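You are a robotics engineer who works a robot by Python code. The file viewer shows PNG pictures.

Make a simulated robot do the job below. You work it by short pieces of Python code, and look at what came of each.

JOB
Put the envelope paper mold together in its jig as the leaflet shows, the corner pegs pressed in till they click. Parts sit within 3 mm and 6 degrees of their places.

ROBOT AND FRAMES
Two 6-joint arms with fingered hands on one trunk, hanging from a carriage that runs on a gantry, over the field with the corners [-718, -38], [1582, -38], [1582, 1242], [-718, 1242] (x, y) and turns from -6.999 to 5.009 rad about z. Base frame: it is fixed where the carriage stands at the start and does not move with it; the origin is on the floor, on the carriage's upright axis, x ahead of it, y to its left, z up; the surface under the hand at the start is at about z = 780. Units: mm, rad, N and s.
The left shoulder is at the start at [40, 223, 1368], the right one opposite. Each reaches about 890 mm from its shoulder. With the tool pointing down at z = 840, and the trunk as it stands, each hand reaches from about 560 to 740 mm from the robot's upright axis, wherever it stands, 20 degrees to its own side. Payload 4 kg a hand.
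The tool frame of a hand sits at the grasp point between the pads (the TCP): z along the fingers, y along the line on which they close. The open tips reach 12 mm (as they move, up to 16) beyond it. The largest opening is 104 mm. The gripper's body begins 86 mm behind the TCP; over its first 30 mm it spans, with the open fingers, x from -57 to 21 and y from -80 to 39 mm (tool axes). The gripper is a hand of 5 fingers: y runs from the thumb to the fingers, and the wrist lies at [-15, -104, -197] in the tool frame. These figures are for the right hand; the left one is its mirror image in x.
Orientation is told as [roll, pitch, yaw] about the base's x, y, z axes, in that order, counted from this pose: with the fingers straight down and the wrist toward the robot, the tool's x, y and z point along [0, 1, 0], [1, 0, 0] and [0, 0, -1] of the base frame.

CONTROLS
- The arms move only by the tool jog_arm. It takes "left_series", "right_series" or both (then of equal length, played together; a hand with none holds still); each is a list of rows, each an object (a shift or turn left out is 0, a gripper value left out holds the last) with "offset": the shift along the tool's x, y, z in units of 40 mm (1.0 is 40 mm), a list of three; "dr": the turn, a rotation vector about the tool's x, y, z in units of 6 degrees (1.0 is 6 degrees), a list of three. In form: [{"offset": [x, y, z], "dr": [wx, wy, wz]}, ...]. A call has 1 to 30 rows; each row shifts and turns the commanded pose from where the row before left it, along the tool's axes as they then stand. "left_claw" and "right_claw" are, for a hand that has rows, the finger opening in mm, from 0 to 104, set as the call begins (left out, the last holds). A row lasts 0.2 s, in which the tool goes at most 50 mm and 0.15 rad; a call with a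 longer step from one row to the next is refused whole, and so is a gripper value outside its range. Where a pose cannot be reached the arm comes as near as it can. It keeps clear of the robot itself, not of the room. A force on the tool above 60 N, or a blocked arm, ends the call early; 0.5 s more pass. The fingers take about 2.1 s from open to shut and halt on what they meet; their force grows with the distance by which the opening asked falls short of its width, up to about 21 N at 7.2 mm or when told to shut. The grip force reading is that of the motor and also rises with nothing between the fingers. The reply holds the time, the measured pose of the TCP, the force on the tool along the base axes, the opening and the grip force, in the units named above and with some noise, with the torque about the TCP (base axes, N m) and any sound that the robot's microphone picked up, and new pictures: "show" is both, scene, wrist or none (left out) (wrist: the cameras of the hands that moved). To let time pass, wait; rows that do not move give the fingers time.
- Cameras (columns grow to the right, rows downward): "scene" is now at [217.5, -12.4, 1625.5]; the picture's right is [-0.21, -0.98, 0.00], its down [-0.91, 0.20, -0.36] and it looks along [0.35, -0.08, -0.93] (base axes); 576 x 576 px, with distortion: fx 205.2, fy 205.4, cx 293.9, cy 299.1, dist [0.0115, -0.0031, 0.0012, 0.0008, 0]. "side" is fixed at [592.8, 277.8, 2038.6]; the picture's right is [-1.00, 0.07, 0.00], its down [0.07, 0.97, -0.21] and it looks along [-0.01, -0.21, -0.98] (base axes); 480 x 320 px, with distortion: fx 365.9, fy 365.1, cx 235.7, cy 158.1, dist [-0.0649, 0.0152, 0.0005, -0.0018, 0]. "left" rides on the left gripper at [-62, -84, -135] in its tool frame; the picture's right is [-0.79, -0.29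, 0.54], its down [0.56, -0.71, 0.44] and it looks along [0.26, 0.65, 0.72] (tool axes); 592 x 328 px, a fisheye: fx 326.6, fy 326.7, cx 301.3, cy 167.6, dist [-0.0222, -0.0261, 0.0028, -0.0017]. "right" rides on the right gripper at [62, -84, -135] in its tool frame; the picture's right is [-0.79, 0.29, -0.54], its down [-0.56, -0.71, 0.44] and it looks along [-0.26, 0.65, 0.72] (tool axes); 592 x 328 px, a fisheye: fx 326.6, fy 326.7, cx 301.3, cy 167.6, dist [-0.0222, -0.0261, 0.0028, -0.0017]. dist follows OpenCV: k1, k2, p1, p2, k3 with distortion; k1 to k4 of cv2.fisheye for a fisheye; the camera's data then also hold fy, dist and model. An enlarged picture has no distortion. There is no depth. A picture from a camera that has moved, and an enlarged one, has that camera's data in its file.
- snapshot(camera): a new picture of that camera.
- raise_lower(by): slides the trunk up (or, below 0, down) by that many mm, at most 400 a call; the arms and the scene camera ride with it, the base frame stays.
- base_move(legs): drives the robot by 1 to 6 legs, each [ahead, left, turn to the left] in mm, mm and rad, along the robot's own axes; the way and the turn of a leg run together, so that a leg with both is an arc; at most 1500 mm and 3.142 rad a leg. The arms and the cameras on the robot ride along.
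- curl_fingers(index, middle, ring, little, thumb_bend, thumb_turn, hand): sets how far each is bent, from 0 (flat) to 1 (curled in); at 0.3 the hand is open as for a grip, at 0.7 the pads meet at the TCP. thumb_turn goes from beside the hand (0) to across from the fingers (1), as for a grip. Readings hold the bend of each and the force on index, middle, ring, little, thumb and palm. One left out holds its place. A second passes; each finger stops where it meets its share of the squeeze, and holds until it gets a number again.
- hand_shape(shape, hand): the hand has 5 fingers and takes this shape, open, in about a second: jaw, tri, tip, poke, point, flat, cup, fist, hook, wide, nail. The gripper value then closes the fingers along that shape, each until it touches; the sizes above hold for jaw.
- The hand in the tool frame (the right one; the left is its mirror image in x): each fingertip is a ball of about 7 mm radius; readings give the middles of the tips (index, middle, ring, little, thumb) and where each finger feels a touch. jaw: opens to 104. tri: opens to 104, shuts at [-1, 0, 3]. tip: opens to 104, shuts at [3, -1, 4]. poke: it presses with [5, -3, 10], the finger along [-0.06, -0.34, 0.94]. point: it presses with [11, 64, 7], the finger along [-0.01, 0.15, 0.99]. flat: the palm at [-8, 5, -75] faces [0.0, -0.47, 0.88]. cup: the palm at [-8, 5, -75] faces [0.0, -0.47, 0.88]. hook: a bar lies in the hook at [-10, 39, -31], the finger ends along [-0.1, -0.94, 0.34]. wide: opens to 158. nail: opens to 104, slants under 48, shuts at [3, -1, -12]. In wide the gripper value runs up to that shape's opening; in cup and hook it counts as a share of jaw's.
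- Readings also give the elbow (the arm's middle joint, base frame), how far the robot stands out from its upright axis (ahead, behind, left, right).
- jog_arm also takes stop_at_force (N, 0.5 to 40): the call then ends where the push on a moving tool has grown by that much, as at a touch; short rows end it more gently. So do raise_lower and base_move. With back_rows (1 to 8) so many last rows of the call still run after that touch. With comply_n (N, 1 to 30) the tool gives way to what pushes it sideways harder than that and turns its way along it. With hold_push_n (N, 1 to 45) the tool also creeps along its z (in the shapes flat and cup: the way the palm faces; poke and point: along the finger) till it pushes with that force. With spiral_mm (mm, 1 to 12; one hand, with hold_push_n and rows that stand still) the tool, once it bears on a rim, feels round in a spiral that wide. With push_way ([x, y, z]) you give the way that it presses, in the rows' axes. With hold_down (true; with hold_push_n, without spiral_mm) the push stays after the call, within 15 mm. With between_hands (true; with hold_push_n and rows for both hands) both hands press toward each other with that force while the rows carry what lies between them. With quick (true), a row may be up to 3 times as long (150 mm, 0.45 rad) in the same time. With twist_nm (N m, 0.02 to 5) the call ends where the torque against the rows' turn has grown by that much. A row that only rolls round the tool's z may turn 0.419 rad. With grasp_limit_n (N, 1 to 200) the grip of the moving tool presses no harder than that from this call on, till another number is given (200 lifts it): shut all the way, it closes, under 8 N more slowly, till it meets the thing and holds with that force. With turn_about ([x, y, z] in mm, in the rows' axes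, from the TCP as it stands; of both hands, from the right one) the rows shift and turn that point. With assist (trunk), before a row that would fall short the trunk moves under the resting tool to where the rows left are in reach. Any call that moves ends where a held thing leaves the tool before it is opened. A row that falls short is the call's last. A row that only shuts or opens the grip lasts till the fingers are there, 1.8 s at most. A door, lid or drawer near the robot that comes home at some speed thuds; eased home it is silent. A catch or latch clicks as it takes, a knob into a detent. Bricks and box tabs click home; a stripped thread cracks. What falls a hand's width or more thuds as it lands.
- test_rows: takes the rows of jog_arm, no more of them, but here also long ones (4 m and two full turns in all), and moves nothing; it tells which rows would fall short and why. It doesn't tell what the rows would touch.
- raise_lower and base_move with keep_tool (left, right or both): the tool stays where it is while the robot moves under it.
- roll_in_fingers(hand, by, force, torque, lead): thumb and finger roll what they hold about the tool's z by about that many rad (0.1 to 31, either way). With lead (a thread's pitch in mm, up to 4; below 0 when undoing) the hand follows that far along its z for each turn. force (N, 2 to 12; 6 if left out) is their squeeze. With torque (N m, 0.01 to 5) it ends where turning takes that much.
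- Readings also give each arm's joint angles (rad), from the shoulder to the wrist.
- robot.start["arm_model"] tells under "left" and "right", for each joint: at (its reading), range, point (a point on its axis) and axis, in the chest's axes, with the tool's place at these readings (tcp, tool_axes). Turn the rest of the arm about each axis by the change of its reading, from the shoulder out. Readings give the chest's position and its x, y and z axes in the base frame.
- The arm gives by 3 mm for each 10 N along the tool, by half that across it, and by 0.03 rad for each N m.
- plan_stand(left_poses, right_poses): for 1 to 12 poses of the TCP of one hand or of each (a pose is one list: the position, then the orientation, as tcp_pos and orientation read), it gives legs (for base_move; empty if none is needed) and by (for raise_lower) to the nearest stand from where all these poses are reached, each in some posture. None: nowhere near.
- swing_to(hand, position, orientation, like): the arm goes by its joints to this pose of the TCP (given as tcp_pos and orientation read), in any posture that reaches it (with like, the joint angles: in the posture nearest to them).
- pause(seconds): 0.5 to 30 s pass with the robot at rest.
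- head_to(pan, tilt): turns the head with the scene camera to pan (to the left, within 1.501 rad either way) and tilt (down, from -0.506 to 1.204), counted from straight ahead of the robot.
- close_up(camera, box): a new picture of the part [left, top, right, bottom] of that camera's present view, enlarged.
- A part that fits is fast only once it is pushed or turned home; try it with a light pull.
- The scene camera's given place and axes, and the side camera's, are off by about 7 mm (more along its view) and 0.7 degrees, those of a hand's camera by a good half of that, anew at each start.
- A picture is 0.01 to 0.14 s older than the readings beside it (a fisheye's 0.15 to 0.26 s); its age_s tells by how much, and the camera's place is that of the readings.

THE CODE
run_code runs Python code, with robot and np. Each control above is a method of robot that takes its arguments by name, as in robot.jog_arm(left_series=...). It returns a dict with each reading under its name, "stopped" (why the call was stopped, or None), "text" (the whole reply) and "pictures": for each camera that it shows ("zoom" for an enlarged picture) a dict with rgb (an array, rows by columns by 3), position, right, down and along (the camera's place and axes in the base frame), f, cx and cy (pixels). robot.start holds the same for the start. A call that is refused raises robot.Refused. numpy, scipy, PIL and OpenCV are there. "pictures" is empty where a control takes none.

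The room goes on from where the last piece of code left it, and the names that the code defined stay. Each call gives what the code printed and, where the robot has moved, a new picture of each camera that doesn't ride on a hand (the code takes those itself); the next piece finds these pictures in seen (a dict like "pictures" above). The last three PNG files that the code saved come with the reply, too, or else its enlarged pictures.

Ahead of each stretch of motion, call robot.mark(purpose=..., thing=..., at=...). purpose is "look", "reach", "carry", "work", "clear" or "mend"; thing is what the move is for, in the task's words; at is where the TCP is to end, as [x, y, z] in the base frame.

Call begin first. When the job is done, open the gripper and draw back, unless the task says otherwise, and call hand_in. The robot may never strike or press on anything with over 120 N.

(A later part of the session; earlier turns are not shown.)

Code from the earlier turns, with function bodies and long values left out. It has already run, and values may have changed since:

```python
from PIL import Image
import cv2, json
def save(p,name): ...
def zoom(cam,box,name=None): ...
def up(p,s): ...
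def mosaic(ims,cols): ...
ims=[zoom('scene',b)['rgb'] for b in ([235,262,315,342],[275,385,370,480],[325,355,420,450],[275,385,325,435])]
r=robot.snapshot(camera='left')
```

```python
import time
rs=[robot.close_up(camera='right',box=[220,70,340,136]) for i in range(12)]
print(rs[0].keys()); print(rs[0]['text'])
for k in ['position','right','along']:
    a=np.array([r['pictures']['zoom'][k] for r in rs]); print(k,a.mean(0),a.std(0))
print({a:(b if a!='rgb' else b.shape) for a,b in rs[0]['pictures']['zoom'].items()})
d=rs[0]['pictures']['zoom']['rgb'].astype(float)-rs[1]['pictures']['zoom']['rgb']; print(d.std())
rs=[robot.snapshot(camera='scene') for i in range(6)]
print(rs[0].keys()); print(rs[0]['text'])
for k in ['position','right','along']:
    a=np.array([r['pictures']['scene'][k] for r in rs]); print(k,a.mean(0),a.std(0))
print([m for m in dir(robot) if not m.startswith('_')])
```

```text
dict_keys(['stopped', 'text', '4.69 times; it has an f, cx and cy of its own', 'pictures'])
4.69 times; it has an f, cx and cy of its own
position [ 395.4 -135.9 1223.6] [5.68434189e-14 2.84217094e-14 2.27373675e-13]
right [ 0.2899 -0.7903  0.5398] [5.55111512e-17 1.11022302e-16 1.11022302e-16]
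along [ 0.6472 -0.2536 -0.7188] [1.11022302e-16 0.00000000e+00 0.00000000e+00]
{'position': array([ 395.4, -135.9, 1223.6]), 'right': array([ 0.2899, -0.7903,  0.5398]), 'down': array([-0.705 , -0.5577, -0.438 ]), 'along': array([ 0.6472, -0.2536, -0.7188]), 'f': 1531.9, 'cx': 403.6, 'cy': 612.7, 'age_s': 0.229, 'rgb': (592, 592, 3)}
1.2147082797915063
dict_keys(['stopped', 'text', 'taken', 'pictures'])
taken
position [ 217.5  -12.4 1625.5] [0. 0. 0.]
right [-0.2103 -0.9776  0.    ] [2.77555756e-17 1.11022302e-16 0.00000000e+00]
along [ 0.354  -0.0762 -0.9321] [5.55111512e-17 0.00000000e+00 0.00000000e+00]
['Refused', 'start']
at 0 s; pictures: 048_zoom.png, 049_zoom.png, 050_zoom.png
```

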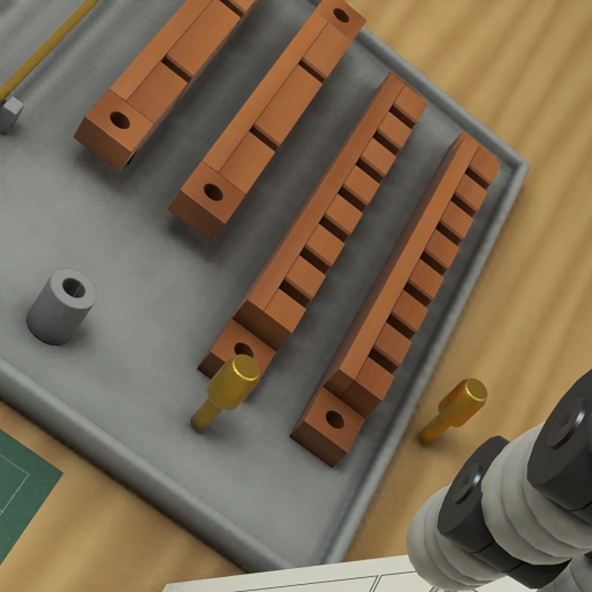

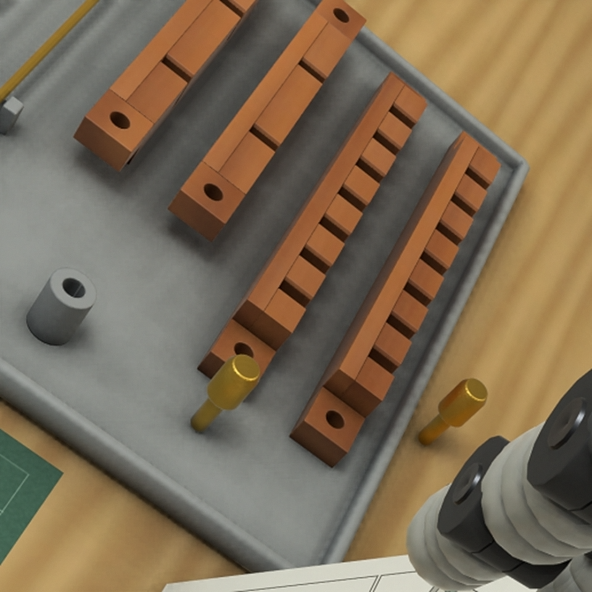

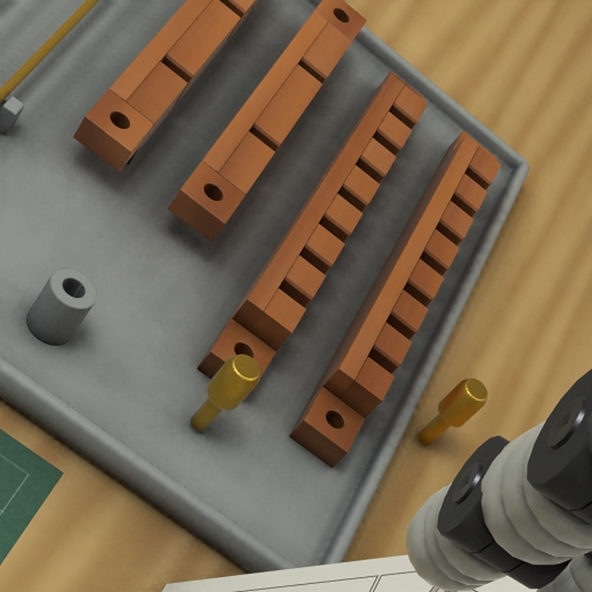

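```python
lib = r'''
import numpy as np, cv2, pickle, time
from PIL import Image
from scipy.spatial.transform import Rotation as Rot
from scipy.optimize import least_squares
from scipy import ndimage as ndi
A=np.array
SIZES={'scene':(576,576),'side':(480,320),'left':(592,328),'right':(592,328)}
def orthonorm(R):
    U,S,Vt=np.linalg.svd(R); return U@Vt
def campose(p):
    return orthonorm(np.stack([p['right'],p['down'],p['along']],1)), A(p['position'],float)
def raw_project(p,Xc):
    x=Xc[:,0]/Xc[:,2]; y=Xc[:,1]/Xc[:,2]; d=p['dist']
    if p['model']=='fisheye':
        r=np.hypot(x,y)+1e-12; th=np.arctan2(np.hypot(Xc[:,0],Xc[:,1]),Xc[:,2]); t2=th*th
        td=th*(1+d[0]*t2+d[1]*t2**2+d[2]*t2**3+d[3]*t2**4)
        rr=np.hypot(Xc[:,0],Xc[:,1])+1e-12
        x=Xc[:,0]/rr*td; y=Xc[:,1]/rr*td
    else:
        r2=x*x+y*y; k=1+d[0]*r2+d[1]*r2**2+d[4]*r2**3
        x,y=x*k+2*d[2]*x*y+d[3]*(r2+2*x*x), y*k+d[2]*(r2+2*y*y)+2*d[3]*x*y
    return np.stack([p['f']*x+p['cx'],p['fy']*y+p['cy']],1)
class View:
    """one camera pose with a raw picture and any number of enlarged tiles"""
    def __init__(s,robot,cam):
        s.cam=cam; s.raw=robot.snapshot(camera=cam)['pictures'][cam]; s.tiles=[]
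        s.R0,s.t0=campose(s.raw); s.d=np.zeros(6)
    def add(s,robot,box):
        p=robot.close_up(camera=s.cam,box=[int(b) for b in box])['pictures']['zoom']; s.tiles.append(p); return p
    def cover(s,robot,box,size=None):
        W,H=SIZES[s.cam]
        l,t,r,b=box; l=max(0,l);t=max(0,t);r=min(W,r);b=min(H,b)
        if r-l<4 or b-t<4: return
        if size is None: size={'scene':(90,90),'side':(78,52)}.get(s.cam,(96,96))
        w,h=size
        nx=max(1,int(np.ceil((r-l-w)/(w*0.8)))+1); ny=max(1,int(np.ceil((b-t-h)/(h*0.8)))+1)
        xs=np.linspace(l,r-w,nx) if nx>1 else [np.clip((l+r-w)/2,0,W-w)]
        ys=np.linspace(t,b-h,ny) if ny>1 else [np.clip((t+b-h)/2,0,H-h)]
        for y in ys:
            for x in xs: s.add(robot,[round(x),round(y),round(x)+w,round(y)+h])
    def cover_pts(s,robot,X,margin=8,size=None):
        uv=raw_project(s.raw,s.tocam(A(X,float)))
        s.cover(robot,[uv[:,0].min()-margin,uv[:,1].min()-margin,uv[:,0].max()+margin,uv[:,1].max()+margin],size)
    def pose(s,c=None,d=None):
        c=CAL[s.cam] if c is None else c; d=s.d if d is None else d
        R=s.R0@Rot.from_rotvec(c[:3]+d[:3]).as_matrix(); t=s.t0+s.R0@(c[3:6]+d[3:6]); return R,t
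    def tocam(s,X,c=None,d=None):
        R,t=s.pose(c,d); Y=(X-t)@R
        c=CAL[s.cam] if c is None else c
        return Y*A([1+c[6],1+c[6],1])
    def norm(s,X,c=None,d=None):
        Y=s.tocam(X,c,d); return Y[:,:2]/Y[:,2:3]
    def ray(s,n):
        R,t=s.pose(); n=np.atleast_2d(n)/(1+CAL[s.cam][6]); v=np.c_[n,np.ones(len(n))]@R.T
        return t,v/np.linalg.norm(v,axis=1,keepdims=True)
    def hit(s,n,z):
        t,v=s.ray(n); return t+v*((z-t[2])/v[:,2])[:,None]
    def sample(s,n,rawfill=True):
        """n: (...,2) undistorted image plane coordinates -> rgb float, and validity (tile f or 0)"""
        sh=n.shape[:-1]; n=n.reshape(-1,2); N=len(n)
        out=np.zeros((N,3),np.float32); best=np.zeros(N); ff=np.zeros(N)
        def rm(img,u,v):
            M=len(u); w=1024; pad=(-M)%w
            U=np.r_[u,np.zeros(pad)].astype(np.float32).reshape(-1,w); V=np.r_[v,np.zeros(pad)].astype(np.float32).reshape(-1,w)
            return cv2.remap(img.astype(np.float32),U,V,cv2.INTER_CUBIC,borderMode=cv2.BORDER_REPLICATE).reshape(-1,3)[:M]
        if rawfill:
            uv=raw_project(s.raw,np.c_[n,np.ones(N)]); H,W=s.raw['rgb'].shape[:2]
            ok=(uv[:,0]>=0)&(uv[:,0]<=W-1)&(uv[:,1]>=0)&(uv[:,1]<=H-1)
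            if ok.any(): out[ok]=rm(s.raw['rgb'],uv[ok,0]+PIXOFF,uv[ok,1]+PIXOFF)
        for p in s.tiles:
            H,W=p['rgb'].shape[:2]; u=n[:,0]*p['f']+p['cx']+PIXOFF; v=n[:,1]*p['f']+p['cy']+PIXOFF
            m=np.minimum(np.minimum(u,W-1-u),np.minimum(v,H-1-v))
            sc=np.where(m>1,np.minimum(m,25)/25*p['f']+m*0.01,0); ok=sc>best
            if ok.any():
                out[ok]=rm(p['rgb'],u[ok],v[ok]); best[ok]=sc[ok]; ff[ok]=p['f']
        return out.reshape(sh+(3,)),ff.reshape(sh)
PIXOFF=0.0
CAL={k:np.zeros(7) for k in SIZES}
def u8(a): return np.clip(a,0,255).astype(np.uint8)
def ortho(v,x0,x1,y0,y1,z,res=0.25,grid=10,T=None):
    """top view: right = +x, up = +y (of frame T if given)"""
    xs=np.arange(x0,x1,res); ys=np.arange(y1,y0,-res); X,Y=np.meshgrid(xs,ys)
    P=np.stack([X,Y,np.full_like(X,z)],-1).reshape(-1,3)
    if T is not None: P=P@T[:3,:3].T+T[:3,3]
    im=u8(v.sample(v.norm(P).reshape(X.shape+(2,)))[0]).copy()
    if grid:
        for x in np.arange(np.ceil(x0/grid)*grid,x1,grid):
            u=int(round((x-x0)/res)); cv2.line(im,(u,0),(u,8),(255,0,0),1); cv2.putText(im,'%d'%x,(u-10,20),0,0.35,(255,255,0),1)
            for y in np.arange(np.ceil(y0/grid)*grid,y1,grid): cv2.circle(im,(u,int(round((y1-y)/res))),1,(255,0,255),-1)
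        for y in np.arange(np.ceil(y0/grid)*grid,y1,grid):
            w=int(round((y1-y)/res)); cv2.line(im,(0,w),(8,w),(255,0,0),1); cv2.putText(im,'%d'%y,(10,w+4),0,0.35,(255,255,0),1)
    return im
def mosaic(ims,cols):
    h=max(i.shape[0] for i in ims); w=max(i.shape[1] for i in ims)
    rows=(len(ims)+cols-1)//cols
    M=np.zeros((rows*h,cols*w,3),np.uint8)
    for k,i in enumerate(ims):
        r,c=divmod(k,cols); M[r*h:r*h+i.shape[0],c*w:c*w+i.shape[1]]=i
    return M
def put(im,name): Image.fromarray(u8(im)).save(name)
'''
open('lib1.py','w').write(lib); exec(lib)
t0=time.time()
V0={c:View(robot,c) for c in SIZES}
V0['side'].cover(robot,[60,25,435,225])
V0['scene'].cover(robot,[220,190,430,480])
V0['right'].cover(robot,[0,0,340,328])
V0['left'].cover(robot,[320,0,592,328])
print(time.time()-t0,[len(v.tiles) for v in V0.values()])
put(ortho(V0['side'],0,1200,-480,200,780,res=0.8,grid=50),'a.png')
put(ortho(V0['scene'],0,1200,-480,200,780,res=0.8,grid=50),'b.png')
put(mosaic([ortho(V0[c],400,1200,-400,200,780,res=0.9,grid=50) for c in ('left','right')],2),'c.png')
```

```text
71.6862370967865 [12, 30, 20, 25]
at 0 s; pictures: a.png, b.png, c.png
```

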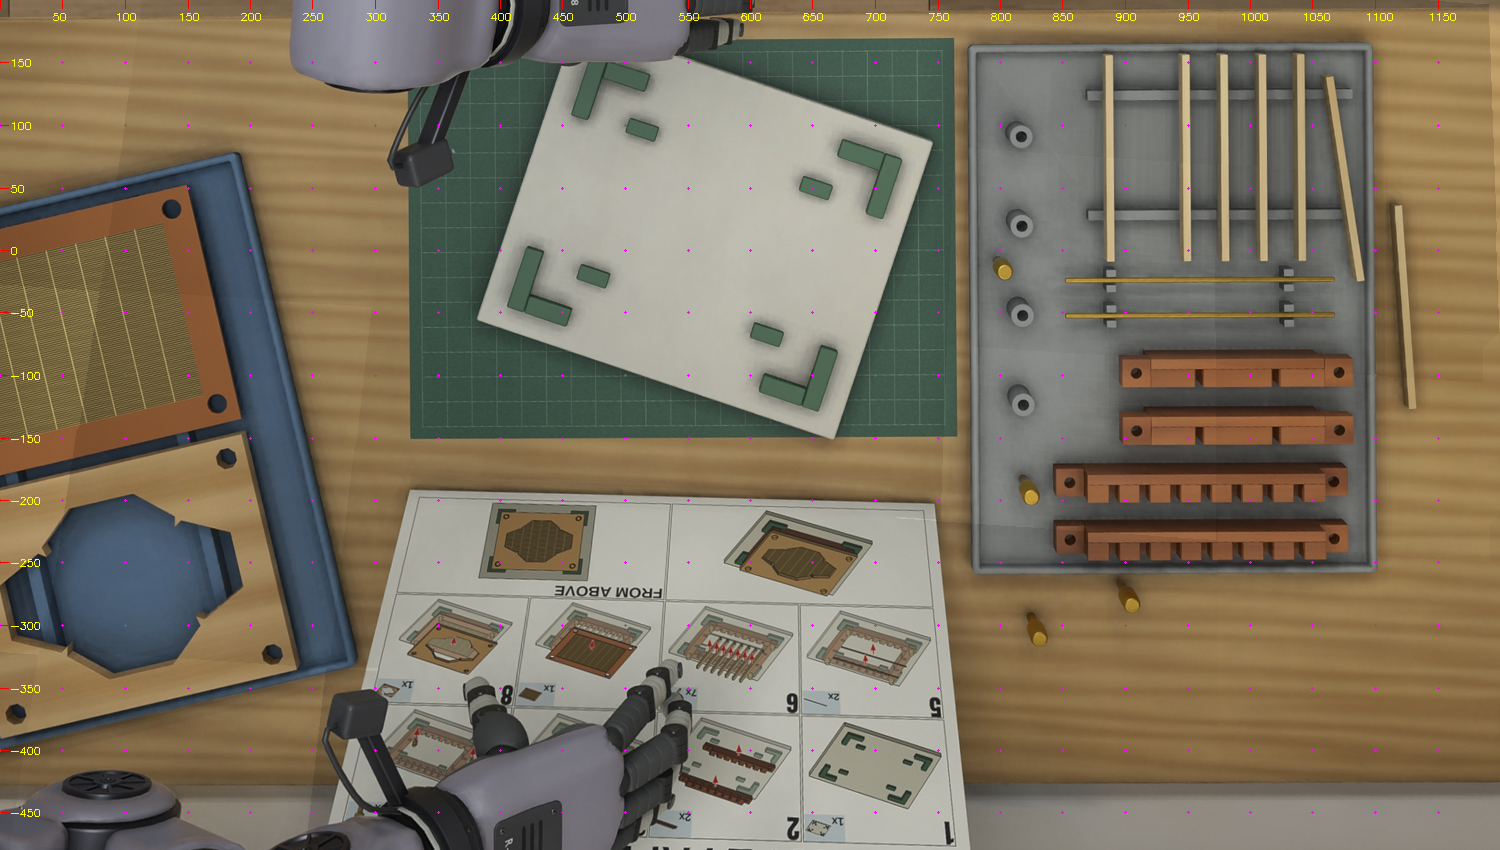

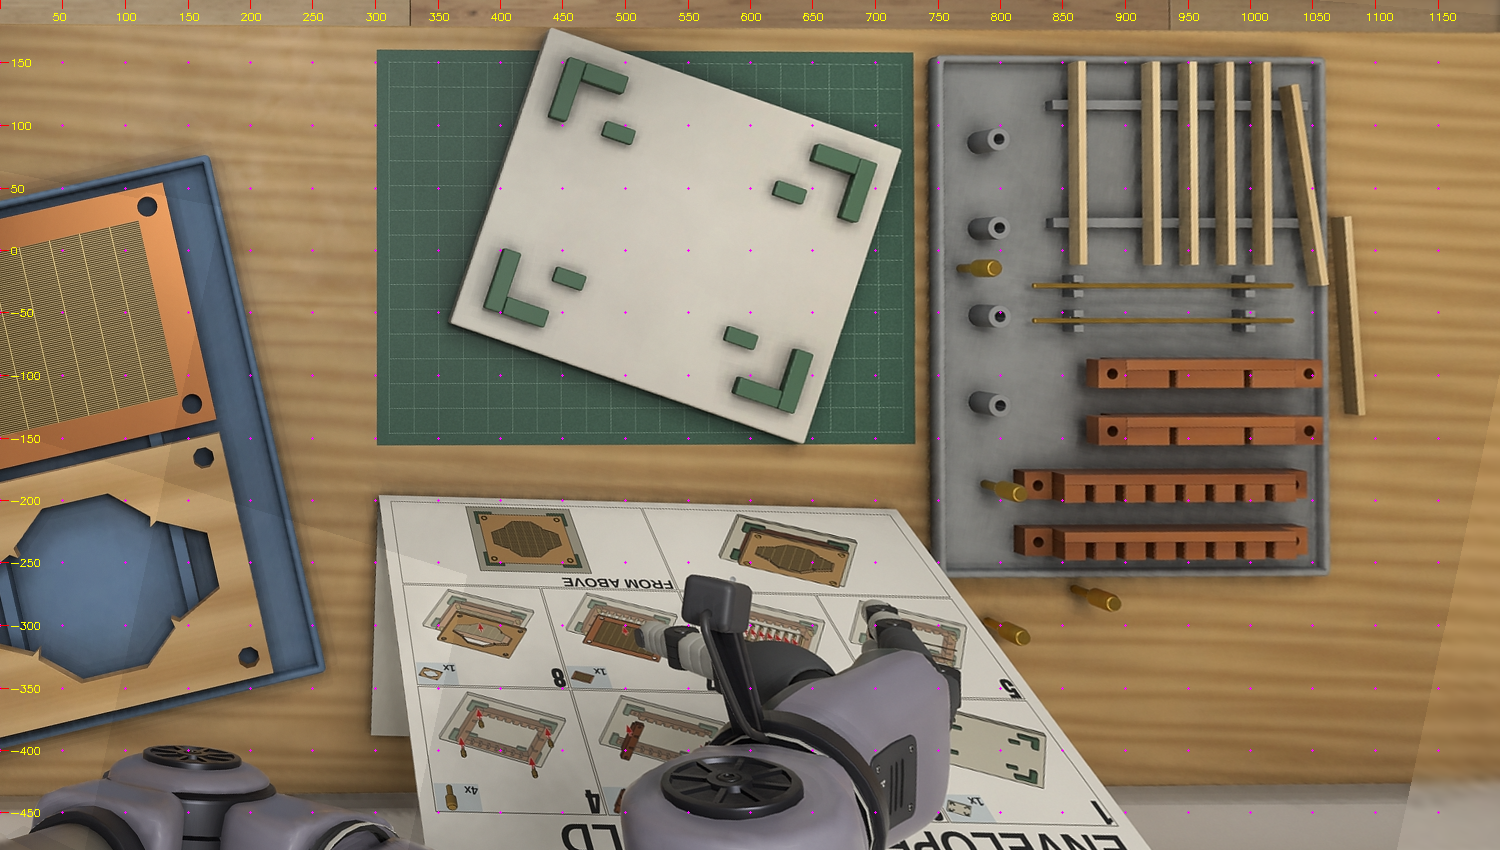

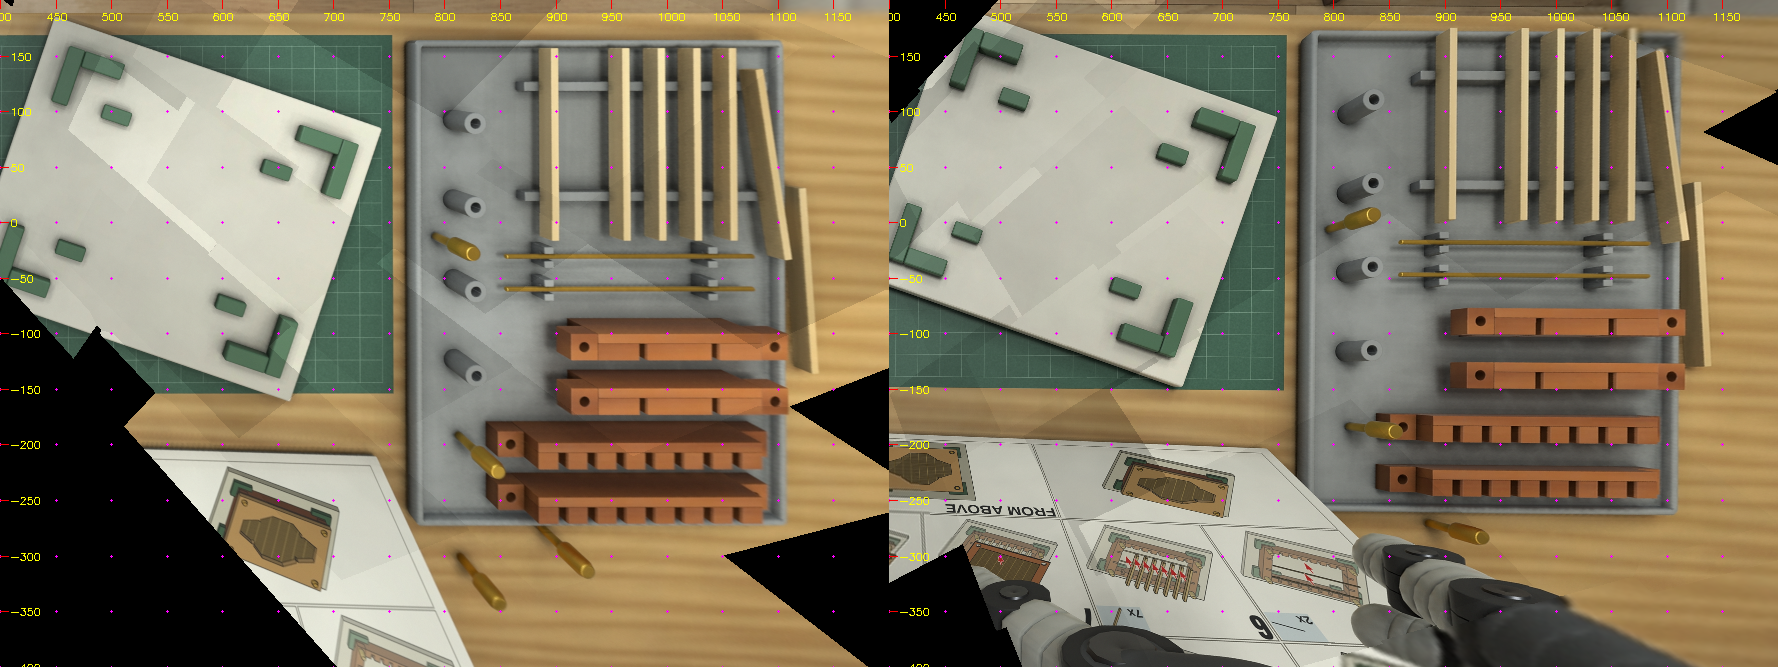

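```python
names=['matTR','matBR','matBL','jigR','jigB','jigL','h1','h2','h3','h4','s1a','s1b','s2a','s2b','l1a','l2a','p1','p2','p3','p4']
obs0={'side':[(954,38),(957,436),(411,438),(933,141),(833,439),(477,319),(1021,136),(1022,226),(1022,315),(1023,404),(1136,373),(1339,372),(1137,431),(1339,430),(1070,482),(1070,540),(1005,272),(1031,497),(1132,605),(1039,638)],
'scene':[(913,53),(915,443),(377,445),(901,150),(803,442),(451,322),(999,139),(999,228),(1000,316),(1000,405),(1112,374),(1309,374),(1113,431),(1309,431),(1038,485),(1038,542),(994,268),(1019,493),(1113,602),(1022,637)],
'left':[(392,36),(393,393),None,(381,128),(290,401),None,(476,123),(476,207),(476,292),(476,376),(584,347),(775,347),(584,401),(775,402),(511,444),(511,497),(473,254),(498,472),(587,571),(498,603)],
'right':[(1286,35),(1283,390),None,(1277,117),(1182,386),None,(1374,99),(1373,183),(1372,267),(1372,350),(1480,321),(1672,322),(1480,375),(1672,376),(1403,427),(1402,479),(1373,214),(1393,431),(1482,537),None]}
O=[]
for c,l in obs0.items():
    for i,q in enumerate(l):
        if q is None: continue
        if c in('side','scene'): P=A([q[0]*.8,200-q[1]*.8,780])
        else: P=A([400+(q[0]-(889 if c=='right' else 0))*.9,200-q[1]*.9,780])
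        O.append((c,i,V0[c].norm(P[None])[0],P))
cams=list(SIZES)
SIG={'scene':A([.008]*3+[5,5,8,.002]),'side':A([.008]*3+[5,5,8,.002]),'left':A([.004]*3+[2.5,2.5,4,.002]),'right':A([.004]*3+[2.5,2.5,4,.002])}
P0=A([np.mean([o[3] for o in O if o[1]==i],0) for i in range(len(names))])
def res(x):
    C=dict(zip(cams,x[:28].reshape(4,7))); P=x[28:].reshape(-1,3); r=[]
    for c,i,n,_ in O:
        Y=V0[c].tocam(P[i][None],C[c])[0]; r+=list((Y[:2]/Y[2]-n)*Y[2]/0.5)
    for c in cams: r+=list(C[c]/SIG[c])
    for g in ([0,1,2],[3,4,5],[6,7,8,9],[10,11,12,13],[14,15]):
        r+=list((P[g,2]-P[g,2].mean())/0.1)
    return A(r)
s=least_squares(res,np.r_[np.zeros(28),P0.ravel()],x_scale='jac')
np.set_printoptions(precision=3,suppress=True,linewidth=160)
print(s.cost,len(s.fun))
for c,v in zip(cams,s.x[:28].reshape(4,7)): print(c,v); CAL[c]=v.copy()
for n,p in zip(names,s.x[28:].reshape(-1,3)): print(n,p.round(1))
```

```text
23.710876915926914 194
scene [ 0.013 -0.011  0.005 -0.008 -0.073 -6.481 -0.001]
side [-0.     0.011  0.006 -0.161 -1.449  0.979  0.   ]
left [-0.    -0.001  0.004  1.732  0.186  2.63   0.   ]
right [-0.003 -0.004 -0.006 -0.369 -1.369 -2.764  0.   ]
matTR [749.1 168.2 783.5]
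matBR [ 748.7 -148.3  783.5]
matBL [ 312.9 -148.2  783.5]
jigR [730.   88.1 798. ]
jigB [ 649.9 -145.   798. ]
jigL [369.6 -49.2 798. ]
h1 [797.   94.5 814.7]
h2 [796.8  24.9 814.7]
h3 [796.5 -44.5 814.7]
h4 [ 796.4 -113.7  814.7]
s1a [883.7 -89.3 816.4]
s1b [1040.3  -89.6  816.4]
s2a [ 884.  -133.9  816.4]
s2b [1039.9 -134.3  816.4]
l1a [ 834.6 -178.4  803.4]
l2a [ 834.2 -223.2  803.4]
p1 [780.4  -6.7 831.6]
p2 [ 798.9 -179.2  831.1]
p3 [ 877.1 -265.1  824.1]
p4 [ 805.6 -291.   823.7]
at 0 s; pictures: none, as the robot has not moved
```

```python
lib2 = r'''
R_REF=A([[0,1,0],[1,0,0],[0,0,-1]],float)
def ori2R(o): return Rot.from_euler('xyz',o).as_matrix()@R_REF
def R2ori(R): return Rot.from_matrix(R@R_REF.T).as_euler('xyz')
def mkT(R,t):
    T=np.eye(4); T[:3,:3]=R; T[:3,3]=t; return T
def Rz(a): return Rot.from_rotvec([0,0,a]).as_matrix()
def Tz(x,y,z,a): return mkT(Rz(a),[x,y,z])
def down(x,y,z,yaw): return mkT(ori2R([0,0,yaw]),[x,y,z])
inv=np.linalg.inv
def tr(T,X): return A(X,float)@T[:3,:3].T+T[:3,3]
D=np.pi/180
JI=[0,1,3,4,5,6]
def rodr(a,t):
    K=A([[0,-a[2],a[1]],[a[2],0,-a[0]],[-a[1],a[0],0]]); return np.eye(3)+np.sin(t)*K+(1-np.cos(t))*K@K
class Arm:
    def __init__(s,m):
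        s.q0=A(m['at'])[JI]; s.lim=A(m['range'])[JI]; s.p=A(m['point'])[JI]; s.a=A(m['axis'])[JI]; s.a/=np.linalg.norm(s.a,axis=1,keepdims=True)
        s.T0=mkT(orthonorm(A(m['tool_axes']).T),m['tcp'])
    def fk(s,q,full=False):
        R=np.eye(3); t=np.zeros(3); P=[];Ax=[]
        for i in range(6):
            P.append(R@s.p[i]+t); Ax.append(R@s.a[i])
            Ri=rodr(s.a[i],q[i]-s.q0[i]); t=t+R@(s.p[i]-Ri@s.p[i]); R=R@Ri
        T=mkT(R,t)@s.T0
        return (T,A(P),A(Ax)) if full else T
    def ik(s,T,q,it=40,clip=True):
        q=A(q,float).copy()
        for k in range(it):
            Tc,P,Ax=s.fk(q,True)
            e=np.r_[(T[:3,3]-Tc[:3,3])/300,cv2.Rodrigues(T[:3,:3]@Tc[:3,:3].T)[0].ravel()]
            n=np.linalg.norm(e)
            if n<1e-4: return q,True
            J=np.r_[np.cross(Ax,Tc[:3,3]-P).T/300,Ax.T]
            dq=J.T@np.linalg.solve(J@J.T+(1e-5+0.02*n*n)*np.eye(6),e); m=np.abs(dq).max()
            if m>0.5: dq*=0.5/m
            q+=dq
            if clip: q=np.clip(q,s.lim[:,0],s.lim[:,1])
        return q,False
    def margin(s,q): return np.minimum(q-s.lim[:,0],s.lim[:,1]-q).min()
def flip(q):
    q=A(q,float).copy(); q[3]-=np.pi*np.sign(q[3]); q[4]*=-1; q[5]-=np.pi*np.sign(q[5]); return q
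'''
open('lib2.py','w').write(lib2); exec(lib2)
ARM={h:Arm(robot.start['arm_model'][h]) for h in('left','right')}
for h in ARM:
    a=ARM[h]; print(h,flip(a.q0)); print(a.fk(flip(a.q0))-a.T0)
a=ARM['right']
for dz in (-450,-550,-650,-720):
  print('TCP below chest',dz)
  for y in (-400,-200,0):
    row=[]
    for x in (250,350,450,550,650):
        q,ok=a.ik(down(x,y,dz,0),flip(a.q0))
        if not ok: row.append('     --     '); continue
        lim=[]
        for sg in(-1,1):
            qq=q.copy(); yy=0
            while abs(yy)<260:
                q2,ok=a.ik(down(x,y,dz,(yy+sg*10)*D),qq,it=15)
                if not ok: break
                qq=q2; yy+=sg*10
            lim.append(yy)
        row.append('[%4d,%4d] '%tuple(lim))
    print('y',y,' '.join(row))
```

```text
left [ 0.463  0.313  2.045  0.32  -1.84   0.147]
[[ -0.     -0.     -0.     14.493]
 [ -0.      0.      0.    123.882]
 [  0.     -0.      0.     11.011]
 [  0.      0.      0.      0.   ]]
right [ 0.327  0.282  2.184  0.282 -1.842  0.168]
[[   0.       0.       0.      17.025]
 [  -0.      -0.       0.    -123.34 ]
 [   0.       0.       0.      12.342]
 [   0.       0.       0.       0.   ]]
TCP below chest -450
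y -400      --      [-110, 120]  [-110, 100]  [-150, 100]  [ -90,  40] 
y -200      --           --      [ -10,  90]  [-150, 120]  [ -80,  80] 
y 0      --           --           --           --           --     
TCP below chest -550
y -400 [-130, 140]  [-140, 120]  [-180, 160]  [-110,  70]  [ -60,  10] 
y -200 [   0, 110]  [ -20, 110]  [-150, 130]  [-110, 100]  [ -50,  50] 
y 0      --           --           --           --      [ -10,  30] 
TCP below chest -650
y -400 [-170, 160]  [-170, 160]  [-130,  70]  [ -70,  20]       --     
y -200 [ -70, 170]  [-160, 170]  [-120, 120]  [ -70,  60]       --     
y 0      --           --           --      [ -10,  50]       --     
TCP below chest -720
y -400 [-170, 150]  [-140,  70]  [ -80,  30]       --           --     
y -200 [-150, 170]  [-140, 140]  [ -70,  70]       --           --     
y 0 [   0,  10]  [   0,   0]  [ -20,  70]       --           --
at 0 s; pictures: none, as the robot has not moved
```

```python
th=np.arctan2(-145+49.2,649.9-369.6); print(th/D)
c=(A([730,88.1])+A([369.6,-49.2]))/2; print(c)
TJ=Tz(c[0],c[1],0,th)
put(ortho(V0['scene'],-155,155,-130,130,804,res=0.25,grid=10,T=TJ),'a.png')
put(mosaic([ortho(V0[k],815,1065,-245,-70,816.4,res=0.2,grid=10) for k in ('scene',)],1),'b.png')
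put(mosaic([ortho(V0[k],815,1065,-245,-70,816.4,res=0.2,grid=10) for k in ('left',)],1),'c.png')
```

```text
-18.869231137570377
[549.8   19.45]
at 0 s; pictures: a.png, b.png, c.png
```

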